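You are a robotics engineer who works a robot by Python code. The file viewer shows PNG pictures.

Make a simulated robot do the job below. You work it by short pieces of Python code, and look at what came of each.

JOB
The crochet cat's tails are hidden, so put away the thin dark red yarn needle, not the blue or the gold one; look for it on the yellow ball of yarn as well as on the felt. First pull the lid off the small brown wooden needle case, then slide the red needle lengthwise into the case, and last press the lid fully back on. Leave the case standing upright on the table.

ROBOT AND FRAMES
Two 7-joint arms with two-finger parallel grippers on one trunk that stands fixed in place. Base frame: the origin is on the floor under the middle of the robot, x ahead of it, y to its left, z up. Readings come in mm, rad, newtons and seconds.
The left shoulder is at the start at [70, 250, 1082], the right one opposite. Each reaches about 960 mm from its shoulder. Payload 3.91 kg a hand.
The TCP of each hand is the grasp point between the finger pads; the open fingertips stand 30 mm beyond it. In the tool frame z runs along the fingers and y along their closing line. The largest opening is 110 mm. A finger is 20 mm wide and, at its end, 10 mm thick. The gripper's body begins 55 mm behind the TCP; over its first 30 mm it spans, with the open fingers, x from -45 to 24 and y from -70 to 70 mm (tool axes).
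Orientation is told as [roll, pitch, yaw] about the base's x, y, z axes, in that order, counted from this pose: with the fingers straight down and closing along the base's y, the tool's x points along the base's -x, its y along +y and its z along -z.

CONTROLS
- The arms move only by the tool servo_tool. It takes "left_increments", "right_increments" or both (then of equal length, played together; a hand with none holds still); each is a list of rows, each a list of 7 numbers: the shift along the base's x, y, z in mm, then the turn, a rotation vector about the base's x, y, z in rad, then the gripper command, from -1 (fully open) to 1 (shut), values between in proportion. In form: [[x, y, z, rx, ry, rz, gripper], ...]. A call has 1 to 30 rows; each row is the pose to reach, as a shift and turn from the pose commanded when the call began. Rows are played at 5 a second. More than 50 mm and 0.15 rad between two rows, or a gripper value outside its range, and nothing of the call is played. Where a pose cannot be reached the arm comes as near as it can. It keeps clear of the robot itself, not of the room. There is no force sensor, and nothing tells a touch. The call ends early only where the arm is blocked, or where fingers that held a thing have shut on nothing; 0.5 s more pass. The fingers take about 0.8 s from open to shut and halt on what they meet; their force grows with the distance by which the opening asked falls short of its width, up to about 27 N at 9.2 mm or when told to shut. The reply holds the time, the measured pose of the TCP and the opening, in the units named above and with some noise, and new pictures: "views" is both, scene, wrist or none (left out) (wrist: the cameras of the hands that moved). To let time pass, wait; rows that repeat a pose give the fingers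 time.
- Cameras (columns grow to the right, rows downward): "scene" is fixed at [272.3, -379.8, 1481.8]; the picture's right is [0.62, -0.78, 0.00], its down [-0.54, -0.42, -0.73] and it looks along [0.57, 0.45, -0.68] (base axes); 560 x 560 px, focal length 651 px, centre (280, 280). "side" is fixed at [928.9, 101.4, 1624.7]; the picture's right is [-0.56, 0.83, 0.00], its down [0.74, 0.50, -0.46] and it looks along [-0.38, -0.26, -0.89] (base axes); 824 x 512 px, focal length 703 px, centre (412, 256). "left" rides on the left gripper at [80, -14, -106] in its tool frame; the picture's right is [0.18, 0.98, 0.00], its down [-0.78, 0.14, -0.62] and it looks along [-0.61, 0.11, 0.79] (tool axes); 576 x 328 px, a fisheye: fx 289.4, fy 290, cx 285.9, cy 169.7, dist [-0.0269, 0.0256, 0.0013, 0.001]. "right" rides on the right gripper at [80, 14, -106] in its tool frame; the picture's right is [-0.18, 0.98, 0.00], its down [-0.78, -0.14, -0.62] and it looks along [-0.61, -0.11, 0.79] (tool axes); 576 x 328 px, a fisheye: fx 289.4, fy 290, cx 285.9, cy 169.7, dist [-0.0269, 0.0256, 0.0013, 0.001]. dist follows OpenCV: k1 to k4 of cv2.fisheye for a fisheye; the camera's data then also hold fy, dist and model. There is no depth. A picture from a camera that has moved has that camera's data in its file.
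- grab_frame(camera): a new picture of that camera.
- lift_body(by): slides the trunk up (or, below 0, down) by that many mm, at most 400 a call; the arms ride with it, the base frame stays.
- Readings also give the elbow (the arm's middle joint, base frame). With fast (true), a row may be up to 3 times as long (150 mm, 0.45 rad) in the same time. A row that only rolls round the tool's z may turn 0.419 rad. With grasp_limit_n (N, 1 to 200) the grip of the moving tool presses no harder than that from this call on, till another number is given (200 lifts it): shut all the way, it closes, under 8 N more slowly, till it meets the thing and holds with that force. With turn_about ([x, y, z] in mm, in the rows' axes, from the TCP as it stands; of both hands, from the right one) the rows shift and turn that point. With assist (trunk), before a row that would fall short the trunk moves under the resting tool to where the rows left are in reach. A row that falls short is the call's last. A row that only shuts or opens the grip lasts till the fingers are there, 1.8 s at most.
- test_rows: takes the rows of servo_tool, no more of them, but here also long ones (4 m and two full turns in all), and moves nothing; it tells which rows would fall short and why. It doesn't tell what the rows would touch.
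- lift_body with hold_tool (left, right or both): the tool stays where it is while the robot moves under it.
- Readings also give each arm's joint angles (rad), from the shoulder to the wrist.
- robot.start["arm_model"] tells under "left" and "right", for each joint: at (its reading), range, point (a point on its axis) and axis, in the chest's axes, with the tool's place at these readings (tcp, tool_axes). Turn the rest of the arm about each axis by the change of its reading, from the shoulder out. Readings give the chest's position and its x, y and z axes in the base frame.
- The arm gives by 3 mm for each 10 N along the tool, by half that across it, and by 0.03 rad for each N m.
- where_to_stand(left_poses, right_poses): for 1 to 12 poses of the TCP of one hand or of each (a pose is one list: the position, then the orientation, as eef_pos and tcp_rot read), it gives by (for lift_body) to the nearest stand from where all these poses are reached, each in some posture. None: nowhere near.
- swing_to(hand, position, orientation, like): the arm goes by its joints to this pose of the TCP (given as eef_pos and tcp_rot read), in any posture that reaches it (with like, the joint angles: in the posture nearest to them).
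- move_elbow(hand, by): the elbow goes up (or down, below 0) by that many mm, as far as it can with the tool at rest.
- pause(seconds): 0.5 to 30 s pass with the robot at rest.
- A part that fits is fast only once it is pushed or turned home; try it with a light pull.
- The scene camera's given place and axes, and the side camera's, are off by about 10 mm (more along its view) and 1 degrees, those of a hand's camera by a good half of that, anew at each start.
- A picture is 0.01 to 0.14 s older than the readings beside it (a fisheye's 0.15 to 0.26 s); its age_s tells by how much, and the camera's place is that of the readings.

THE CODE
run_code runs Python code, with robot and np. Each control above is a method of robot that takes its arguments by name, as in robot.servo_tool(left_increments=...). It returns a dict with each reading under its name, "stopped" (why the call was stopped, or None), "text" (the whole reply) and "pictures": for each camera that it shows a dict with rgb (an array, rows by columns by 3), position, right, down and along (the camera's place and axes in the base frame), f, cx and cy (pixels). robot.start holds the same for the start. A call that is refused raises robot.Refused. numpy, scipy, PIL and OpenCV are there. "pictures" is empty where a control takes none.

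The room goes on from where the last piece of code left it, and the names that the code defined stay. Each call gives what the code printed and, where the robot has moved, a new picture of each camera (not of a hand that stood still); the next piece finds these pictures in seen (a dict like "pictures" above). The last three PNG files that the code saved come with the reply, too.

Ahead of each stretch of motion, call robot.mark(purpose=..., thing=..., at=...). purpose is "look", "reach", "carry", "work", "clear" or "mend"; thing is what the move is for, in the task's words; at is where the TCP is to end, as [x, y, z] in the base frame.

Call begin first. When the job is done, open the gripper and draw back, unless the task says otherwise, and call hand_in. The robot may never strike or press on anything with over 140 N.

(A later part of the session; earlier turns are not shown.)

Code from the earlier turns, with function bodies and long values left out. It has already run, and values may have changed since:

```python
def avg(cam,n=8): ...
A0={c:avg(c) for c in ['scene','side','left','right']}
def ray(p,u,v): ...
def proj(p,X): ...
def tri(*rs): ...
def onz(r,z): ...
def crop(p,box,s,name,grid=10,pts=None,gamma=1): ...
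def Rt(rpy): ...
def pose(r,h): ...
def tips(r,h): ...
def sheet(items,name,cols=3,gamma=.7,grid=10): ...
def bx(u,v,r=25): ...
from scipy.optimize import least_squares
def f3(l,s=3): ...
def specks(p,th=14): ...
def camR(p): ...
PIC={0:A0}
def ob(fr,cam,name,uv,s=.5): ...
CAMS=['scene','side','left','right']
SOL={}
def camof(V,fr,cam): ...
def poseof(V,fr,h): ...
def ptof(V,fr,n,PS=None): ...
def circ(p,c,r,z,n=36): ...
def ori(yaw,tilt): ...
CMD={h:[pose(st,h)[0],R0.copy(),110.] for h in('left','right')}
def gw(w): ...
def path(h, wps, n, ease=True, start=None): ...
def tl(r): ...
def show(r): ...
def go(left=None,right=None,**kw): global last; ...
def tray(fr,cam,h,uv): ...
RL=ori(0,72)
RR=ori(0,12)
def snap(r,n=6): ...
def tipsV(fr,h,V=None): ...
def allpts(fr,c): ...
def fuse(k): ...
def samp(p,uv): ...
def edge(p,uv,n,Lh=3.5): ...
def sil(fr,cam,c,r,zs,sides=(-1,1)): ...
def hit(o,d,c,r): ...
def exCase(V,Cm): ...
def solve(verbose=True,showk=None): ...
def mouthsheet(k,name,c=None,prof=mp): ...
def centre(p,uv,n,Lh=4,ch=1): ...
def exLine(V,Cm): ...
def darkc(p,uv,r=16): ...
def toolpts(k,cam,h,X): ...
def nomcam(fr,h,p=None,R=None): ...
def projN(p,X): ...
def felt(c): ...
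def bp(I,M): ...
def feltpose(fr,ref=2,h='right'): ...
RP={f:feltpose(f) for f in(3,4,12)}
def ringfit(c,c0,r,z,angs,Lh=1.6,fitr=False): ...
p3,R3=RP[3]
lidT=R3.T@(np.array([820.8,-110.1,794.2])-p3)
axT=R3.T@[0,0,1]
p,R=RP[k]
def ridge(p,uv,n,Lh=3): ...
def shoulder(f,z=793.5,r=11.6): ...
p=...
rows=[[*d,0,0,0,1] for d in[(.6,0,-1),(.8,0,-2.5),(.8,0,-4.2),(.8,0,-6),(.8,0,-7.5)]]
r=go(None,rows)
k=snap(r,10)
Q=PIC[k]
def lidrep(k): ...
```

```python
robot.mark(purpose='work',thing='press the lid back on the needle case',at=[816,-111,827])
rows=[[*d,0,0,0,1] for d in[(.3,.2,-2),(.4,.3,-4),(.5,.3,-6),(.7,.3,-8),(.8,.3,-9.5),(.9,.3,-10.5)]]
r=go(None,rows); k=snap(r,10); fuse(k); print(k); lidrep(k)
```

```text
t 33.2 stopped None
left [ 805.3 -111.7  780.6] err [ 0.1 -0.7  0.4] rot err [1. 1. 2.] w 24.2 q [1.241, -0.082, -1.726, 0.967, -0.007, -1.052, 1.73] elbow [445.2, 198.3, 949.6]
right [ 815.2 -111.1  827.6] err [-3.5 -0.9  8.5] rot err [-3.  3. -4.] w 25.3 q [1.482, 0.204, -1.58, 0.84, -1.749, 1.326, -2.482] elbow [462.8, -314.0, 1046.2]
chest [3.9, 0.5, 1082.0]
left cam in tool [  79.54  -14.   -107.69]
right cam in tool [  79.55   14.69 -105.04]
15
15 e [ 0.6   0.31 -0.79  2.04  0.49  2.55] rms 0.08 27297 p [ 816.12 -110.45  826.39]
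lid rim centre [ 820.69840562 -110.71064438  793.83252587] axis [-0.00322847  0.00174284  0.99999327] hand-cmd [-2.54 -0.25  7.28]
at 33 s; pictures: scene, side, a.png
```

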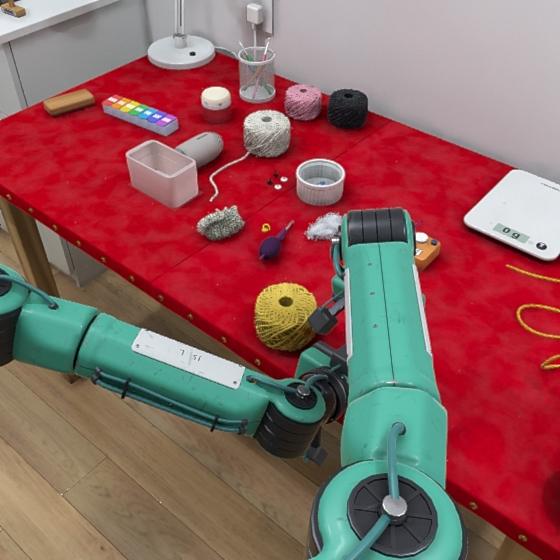

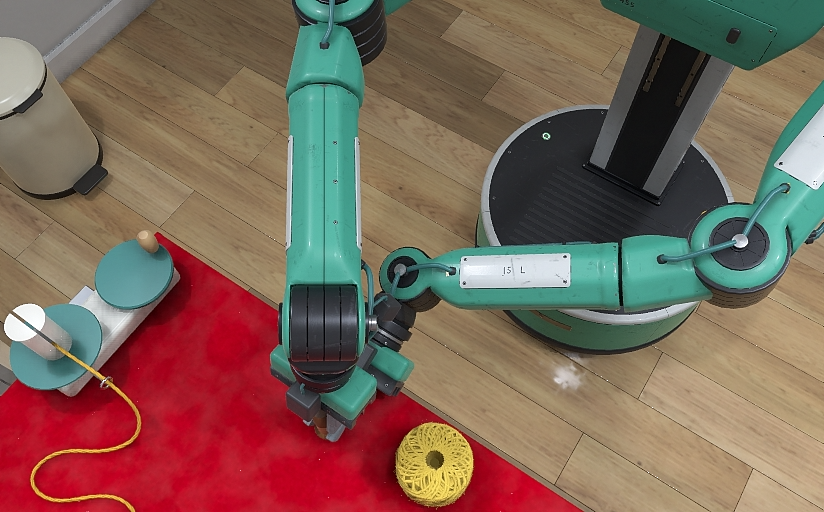

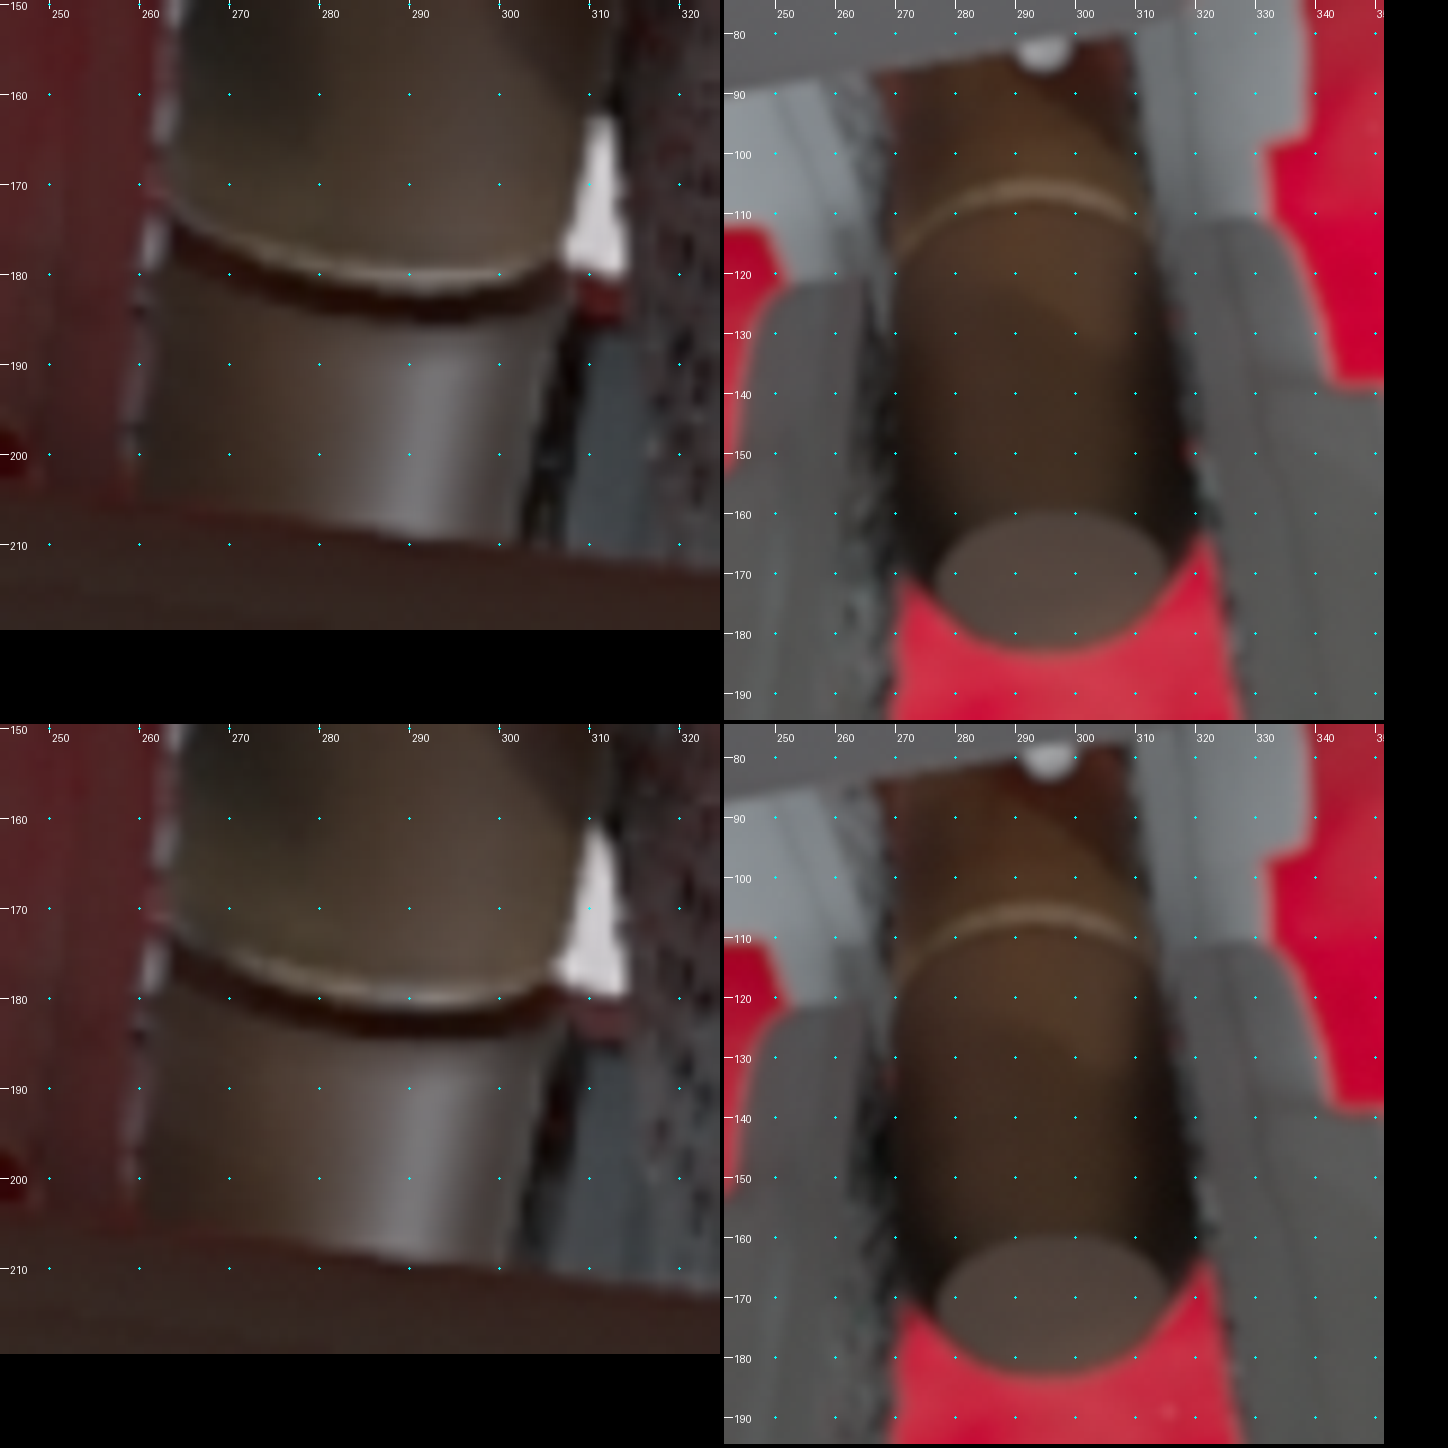

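```python
robot.mark(purpose='work',thing='check the lid with a light pull',at=[816,-111,828])
rows=[[*d,0,0,0,1] for d in[(-.2,0,3),(-.5,0,6),(-.6,0,7.6),(-.6,0,8.3)]]
r=go(None,rows); k=snap(r,10); fuse(k); print(k); lidrep(k)
for f in(3,14,15,k):
    p=PIC[f]['left']; a=ridge(p,np.array([290.,180]),np.array([0,1.])); b=edge(p,np.array([290.,192 if f==14 else 185.5]),np.array([0,1.]),2.5)[0]; print(f,(b-a)[1].round(2),'table',edge(p,np.array([200.,91]),np.array([0,1.]),5)[0].round(2))
```

```text
t 34.2 stopped None
left [ 805.5 -108.9  781.5] err [0.3 2.1 1.3] rot err [1. 2. 4.] w 24.2 q [1.243, -0.08, -1.726, 0.972, -0.005, -1.056, 1.728] elbow [445.1, 198.0, 950.9]
right [ 816.2 -109.2  829.3] err [-1.9  1.   1.9] rot err [ 0.  4. -2.] w 25.3 q [1.484, 0.206, -1.58, 0.843, -1.747, 1.33, -2.48] elbow [464.1, -311.1, 1046.7]
chest [6.4, 0.1, 1082.6]
left cam in tool [  79.35  -16.06 -106.38]
right cam in tool [  79.92   14.8  -104.05]
16
16 e [-0.14 -1.44 -1.82 -2.3   2.15  1.07] rms 0.11 26870 p [ 816.3  -110.24  826.53]
lid rim centre [ 820.79731895 -110.55345144  793.96753545] axis [-0.00057128  0.00314776  0.99999488] hand-cmd [-1.76 -0.04 -0.87]
3 5.71 table [200.    89.72]
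14 12.48 table [200.    92.14]
15 5.83 table [200.    94.07]
16 5.8 table [200.    93.38]
at 34 s; pictures: scene, side, a.png
```

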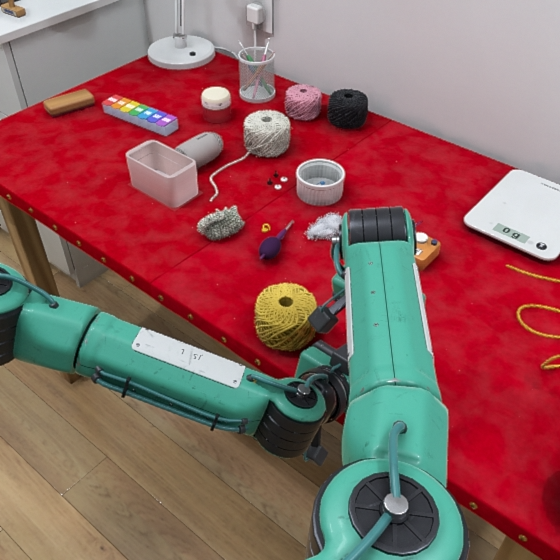

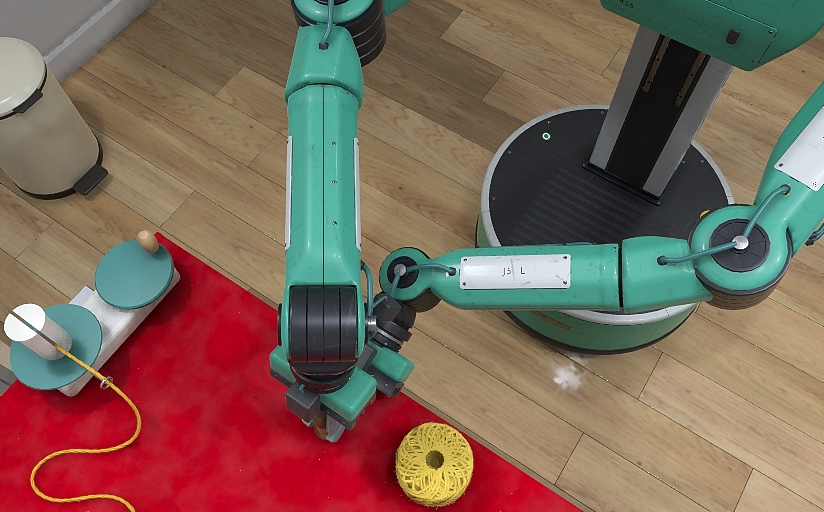

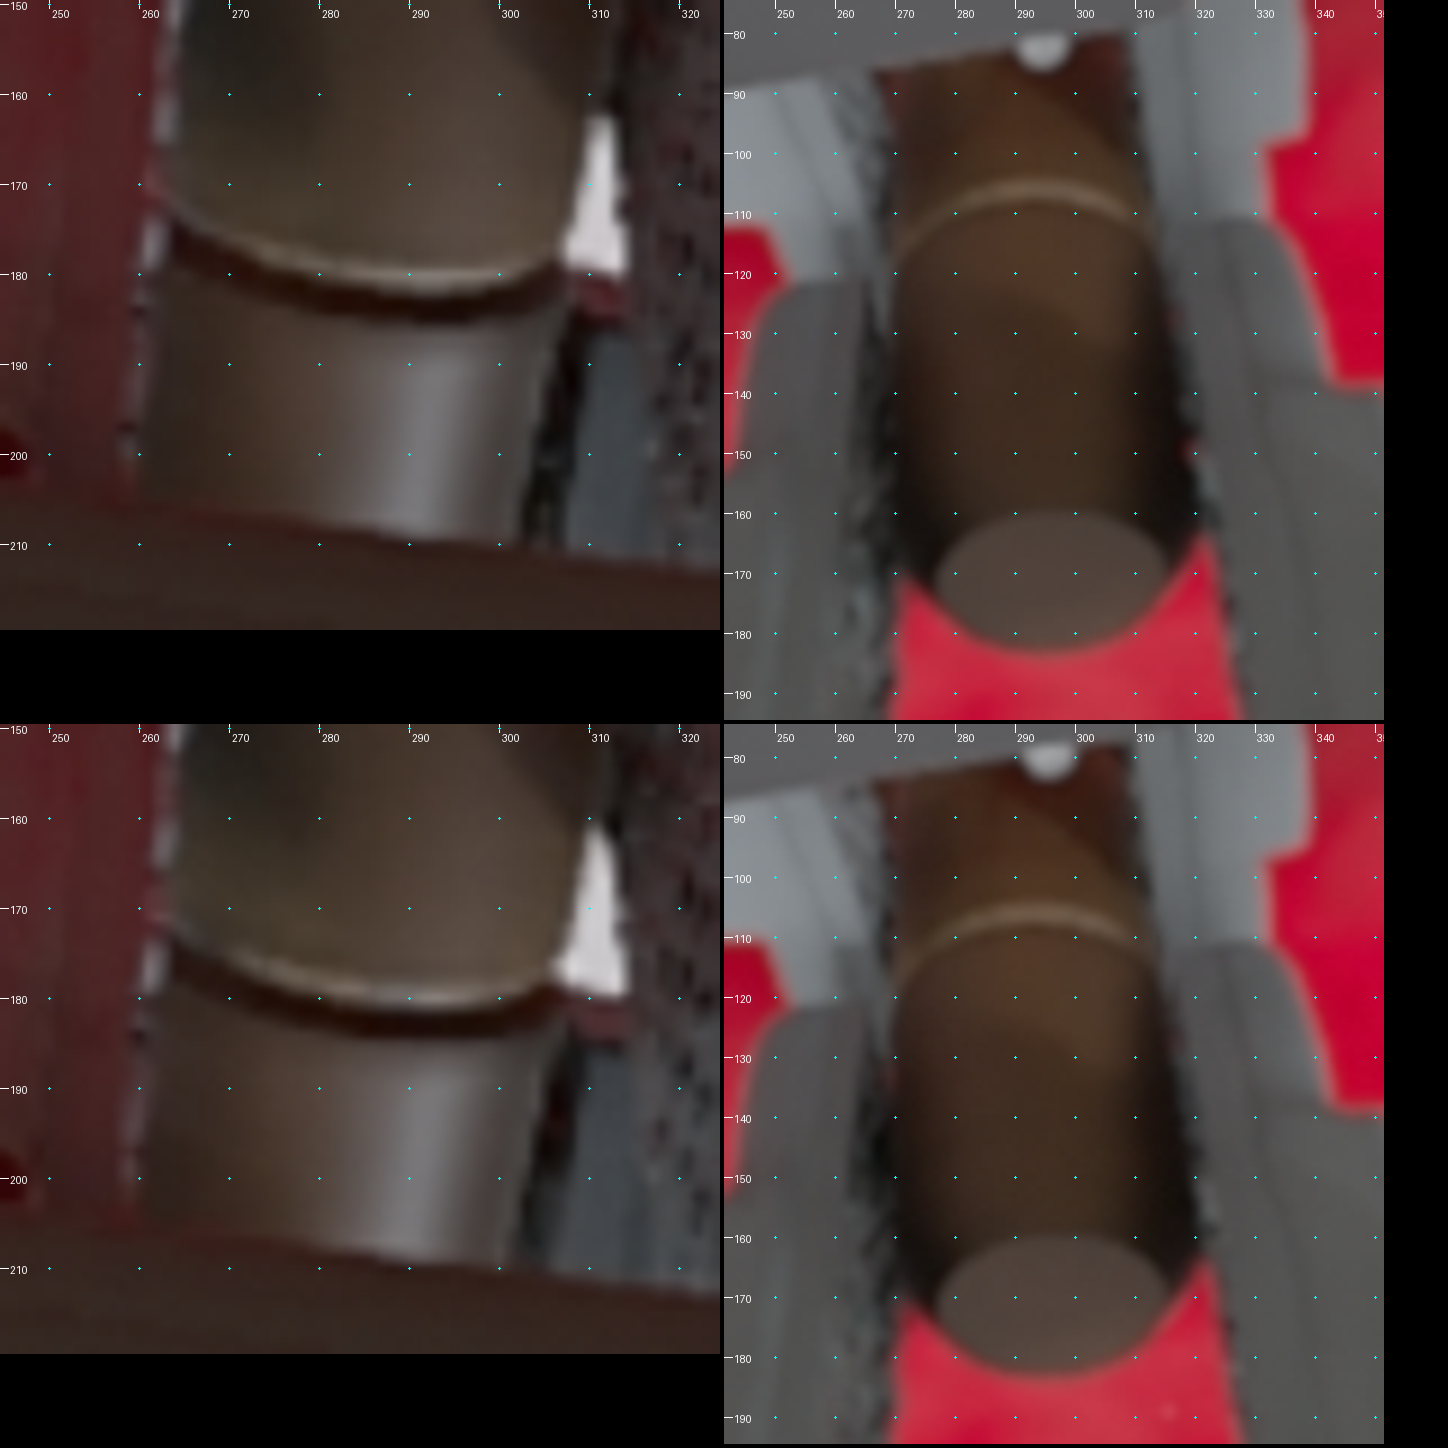

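```python
robot.mark(purpose='work',thing='check the lid with a light pull',at=[816,-111,829])
rows=[[*d,0,0,0,1] for d in[(0,0,.9),(0,0,1.7)]]
r=go(None,rows); k=snap(r,10); fuse(k); print(k); lidrep(k)
for f in(3,15,16,k):
    p=PIC[f]['left']; a=ridge(p,np.array([290.,180]),np.array([0,1.])); b=edge(p,np.array([290.,185.5]),np.array([0,1.]),2.5)[0]; print(f,(b-a)[1].round(2),'table',edge(p,np.array([200.,91]),np.array([0,1.]),5)[0].round(2))
```

```text
t 34.8 stopped None
left [ 805.2 -110.1  781.6] err [0.  0.9 1.4] rot err [2. 1. 4.] w 24.2 q [1.243, -0.08, -1.726, 0.974, -0.007, -1.058, 1.728] elbow [445.1, 198.0, 950.9]
right [ 815.5 -110.5  829. ] err [-2.6 -0.3 -0.1] rot err [ 0.  4. -4.] w 25.3 q [1.485, 0.209, -1.58, 0.848, -1.747, 1.33, -2.478] elbow [461.2, -314.8, 1047.7]
chest [6.3, 0.0, 1082.7]
left cam in tool [  79.73  -13.79 -107.66]
right cam in tool [  80.05   14.2  -104.07]
17
17 e [ 0.8  -0.04 -0.84 -2.66  2.16  2.72] rms 0.08 27156 p [ 816.47 -110.44  827.21]
lid rim centre [ 820.96819573 -110.76375531  794.64456018] axis [-0.0005624   0.00350991  0.99999368] hand-cmd [-1.59 -0.24 -1.9 ]
3 5.71 table [200.    89.72]
15 5.83 table [200.    94.07]
16 5.8 table [200.    93.38]
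17 6.1 table [200.    89.69]
at 35 s; pictures: scene, side, a.png
```

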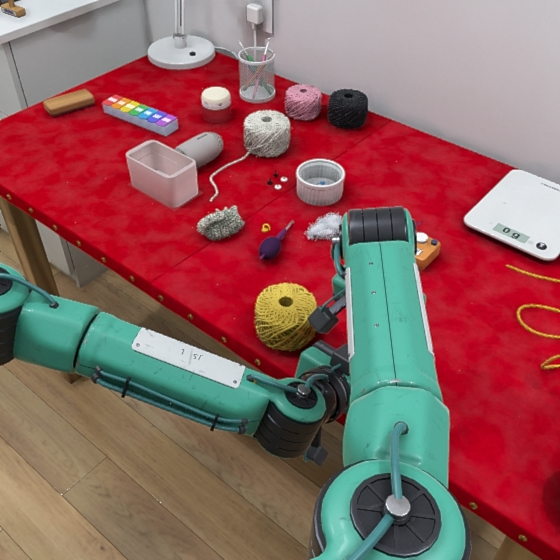

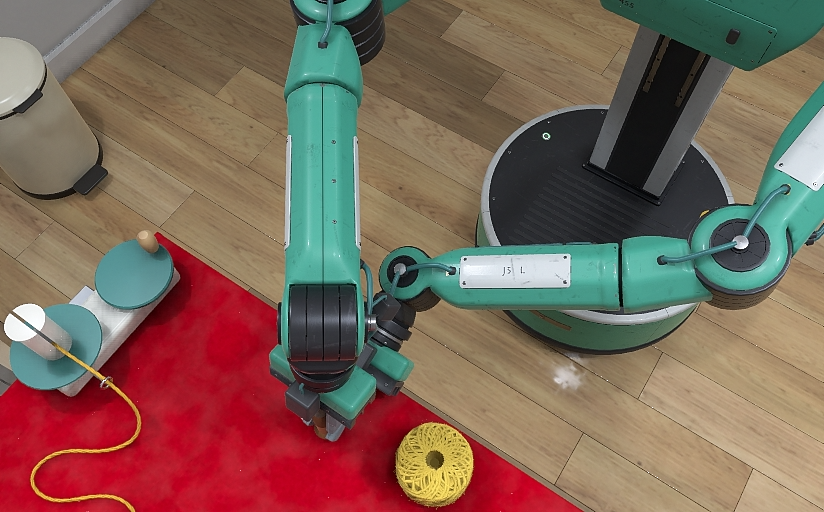

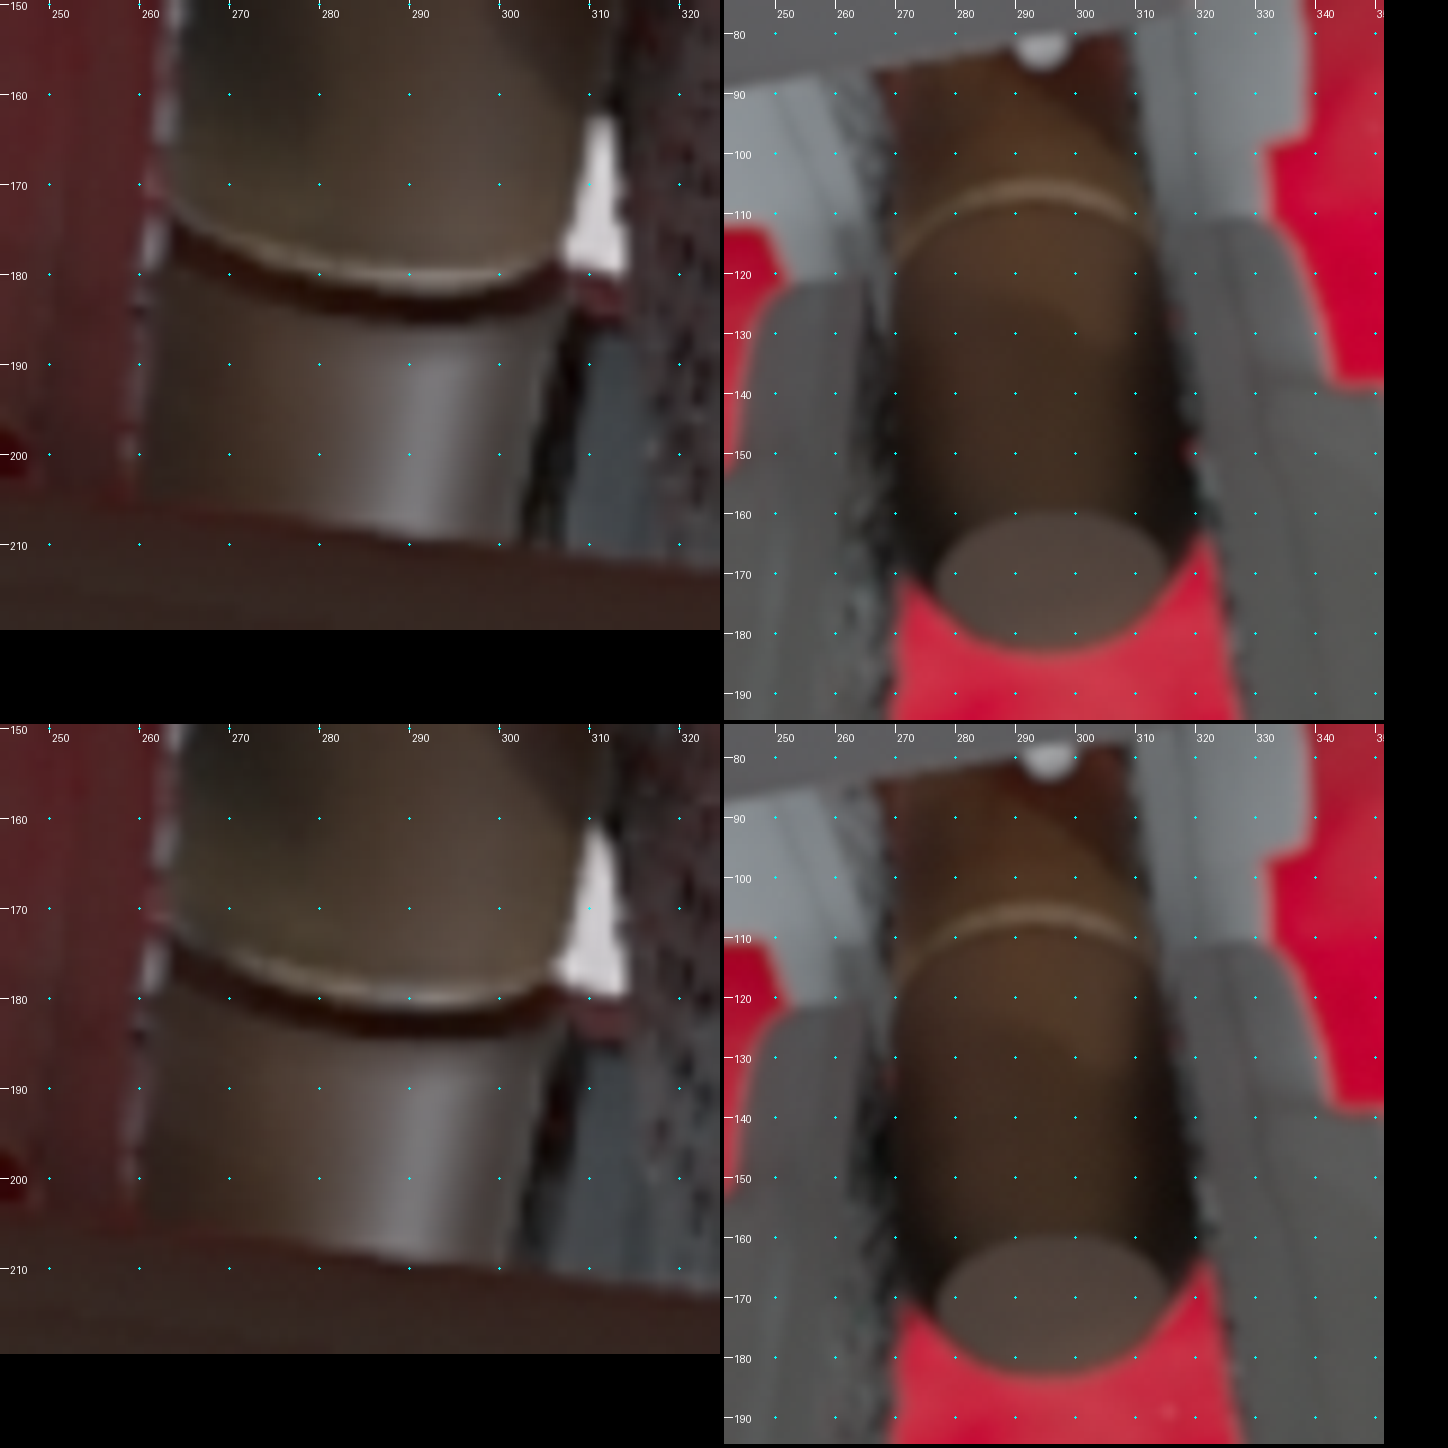

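```python
pl,pr=CMD['left'][0],CMD['right'][0]
eL=np.array([690,-85,850.]); eR=np.array([755,-215,965.])
dn=np.array([0,0,-4.])
rr=[[0,0,-2.2,0,0,0,1],[*dn,0,0,0,1],[*dn,0,0,0,gw(46)]]+path('right',[(pr+dn-52*RR[:,2],RR,60),(eR,RR,110)],10,start=[pr+dn,RR,46])
lr=[[0,0,0,0,0,0,1]]*3+[[0,0,0,0,0,0,gw(36)],[0,0,0,0,0,0,gw(46)]]+path('left',[(pl-48*RL[:,2],RL,60),(eL,RL,110)],8,start=[pl,RL,46])
t=robot.test_rows(left_increments=tl(lr),right_increments=tl(rr)); print(t['text'])
if t['text'].startswith('every'):
    robot.mark(purpose='clear',thing='closed needle case',at=eR.tolist())
    r=go(lr,rr); k=snap(r,8); fuse(k); Q=PIC[k]
    it=[]
    for cam,rad in zip(CAMS,(35,35,60,50)):
        c=camof(SOL,k,cam)
        it.append((Q[cam],bx(*proj(c,[820.3,-110.5,790]),rad),700//(2*rad),circ(c,[820.4,-110.6],9.1,827,16)))
    sheet(it,'a.png',cols=2)
    sheet([(A0['scene'],(180,140,460,390),3),(Q['scene'],(180,140,460,390),3)],'b.png',grid=0,gamma=1)
```

```text
every row is in reach
t 38.1 stopped None
left [686.9 -81.9 849.8] err [-3.1  3.1 -0.2] rot err [2. 3. 1.] w 109.8 q [1.309, 0.122, -1.705, 1.576, 0.033, -1.449, 1.7] elbow [455.5, 281.3, 975.3]
right [ 752.  -215.   966.3] err [-3.  -0.   1.3] rot err [1. 2. 0.] w 110.2 q [1.656, 0.55, -1.518, 1.271, -1.669, 1.527, -2.423] elbow [419.2, -440.9, 1113.4]
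chest [5.0, -0.8, 1081.3]
left cam in tool [  79.59  -16.07 -105.15]
right cam in tool [  77.89   14.41 -105.44]
at 38 s; pictures: scene, right, left, side, a.png, b.png
```

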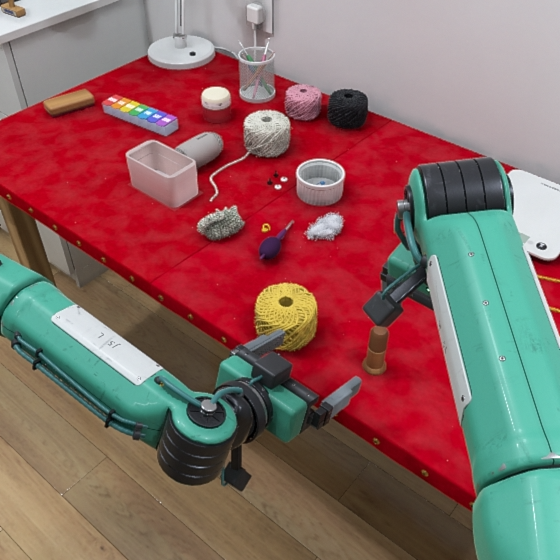

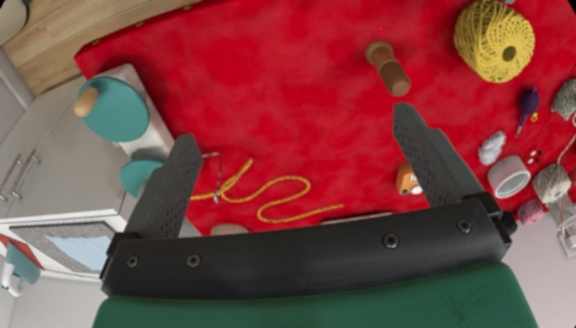

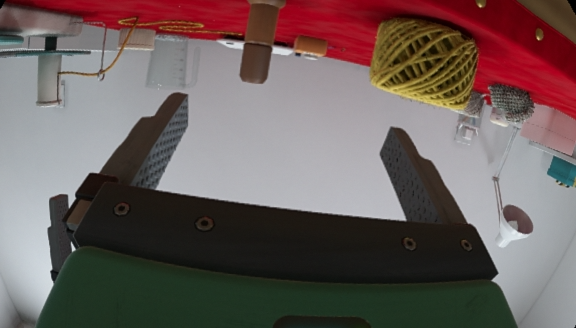

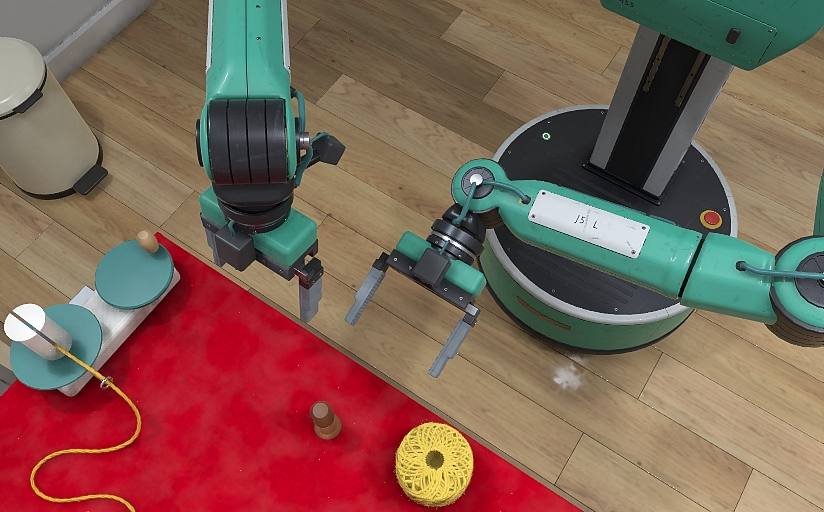

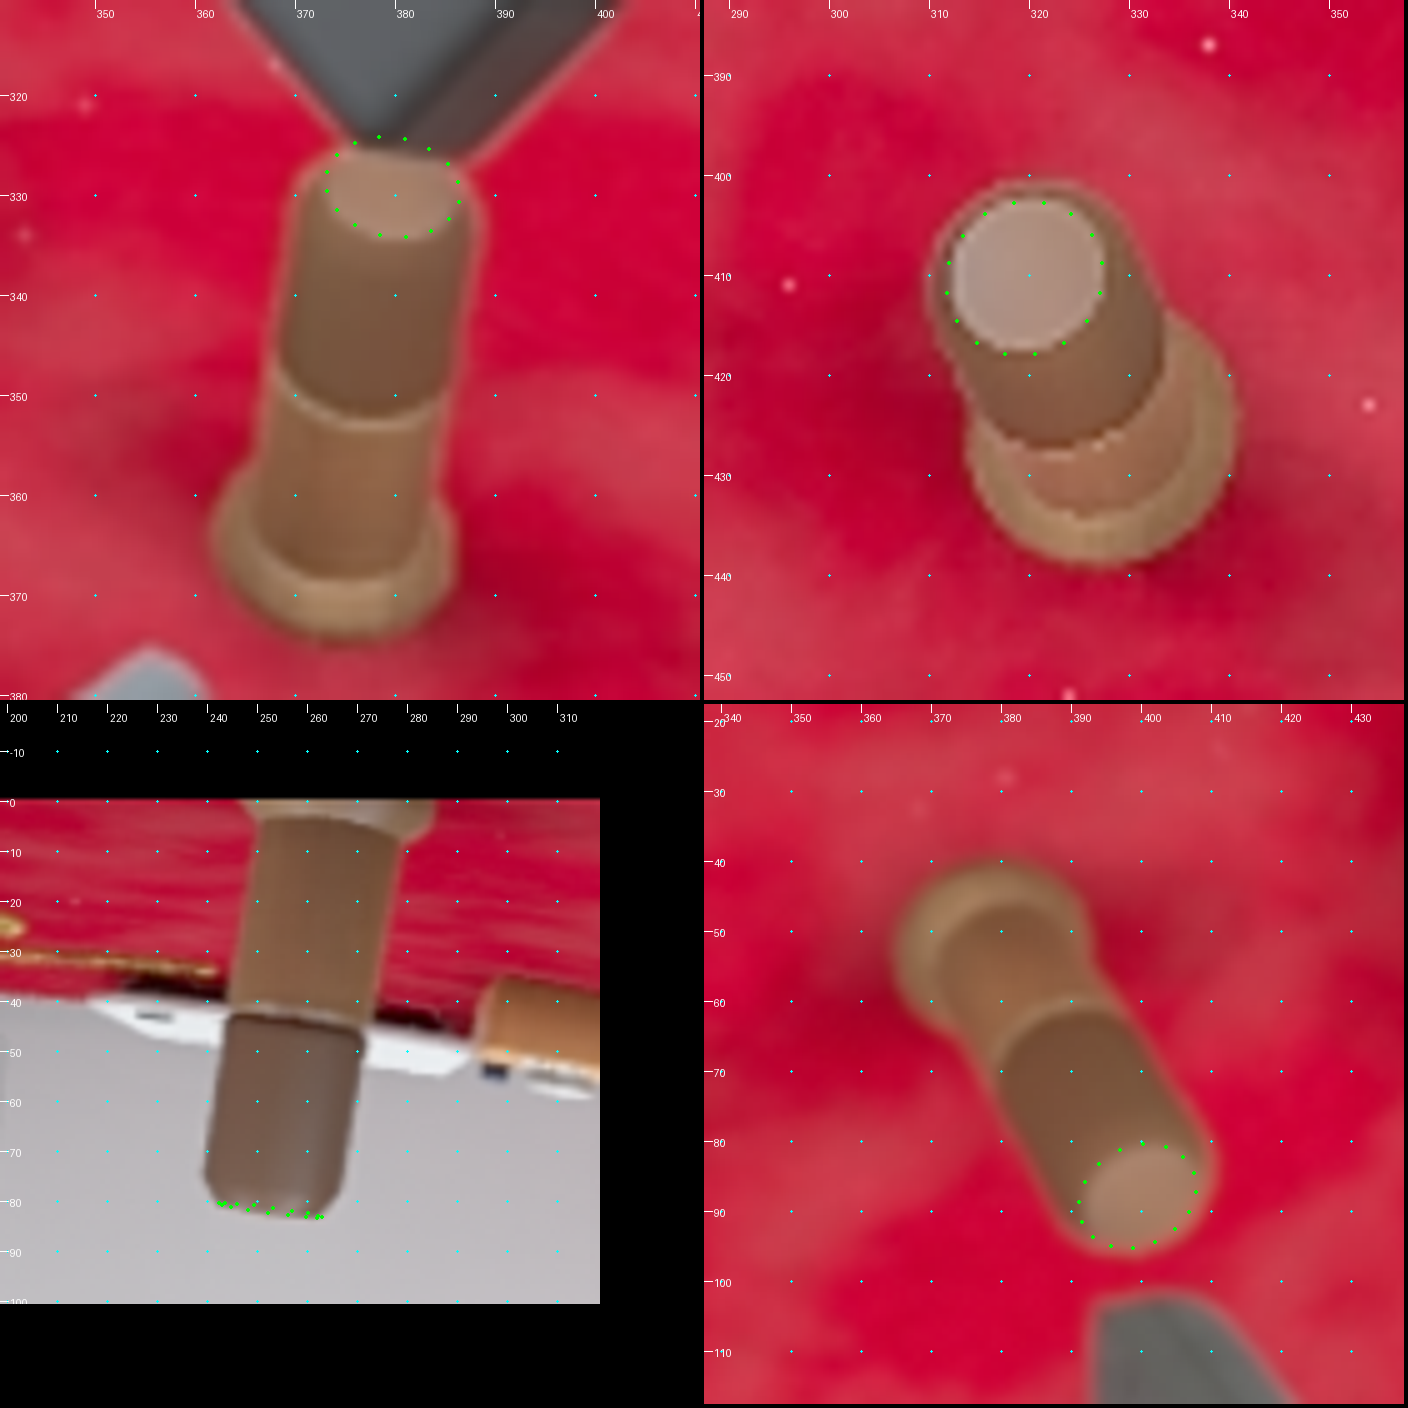

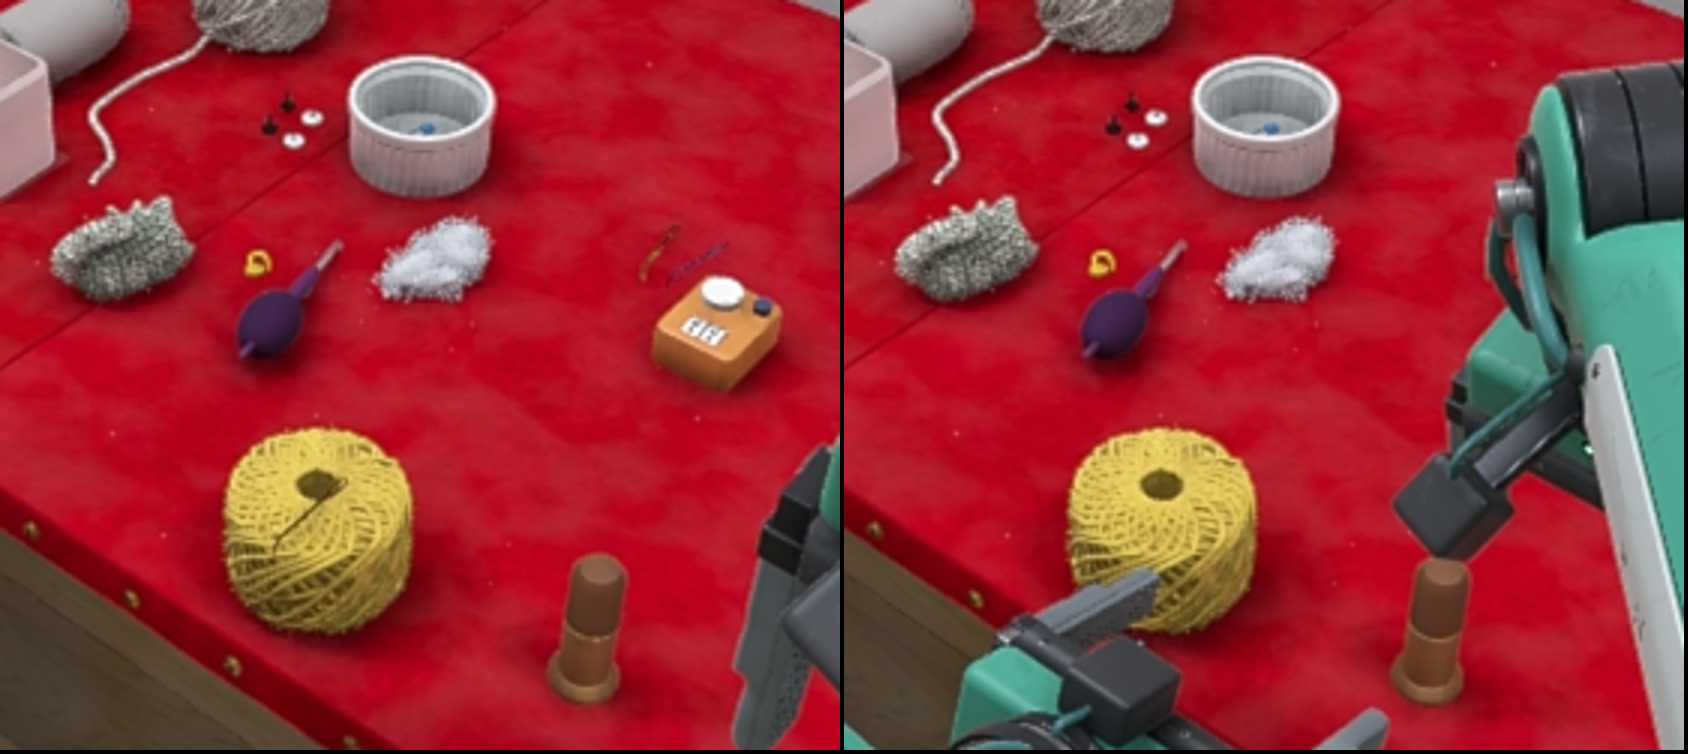

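Request:
hand_in()

```text
Handed in.
```

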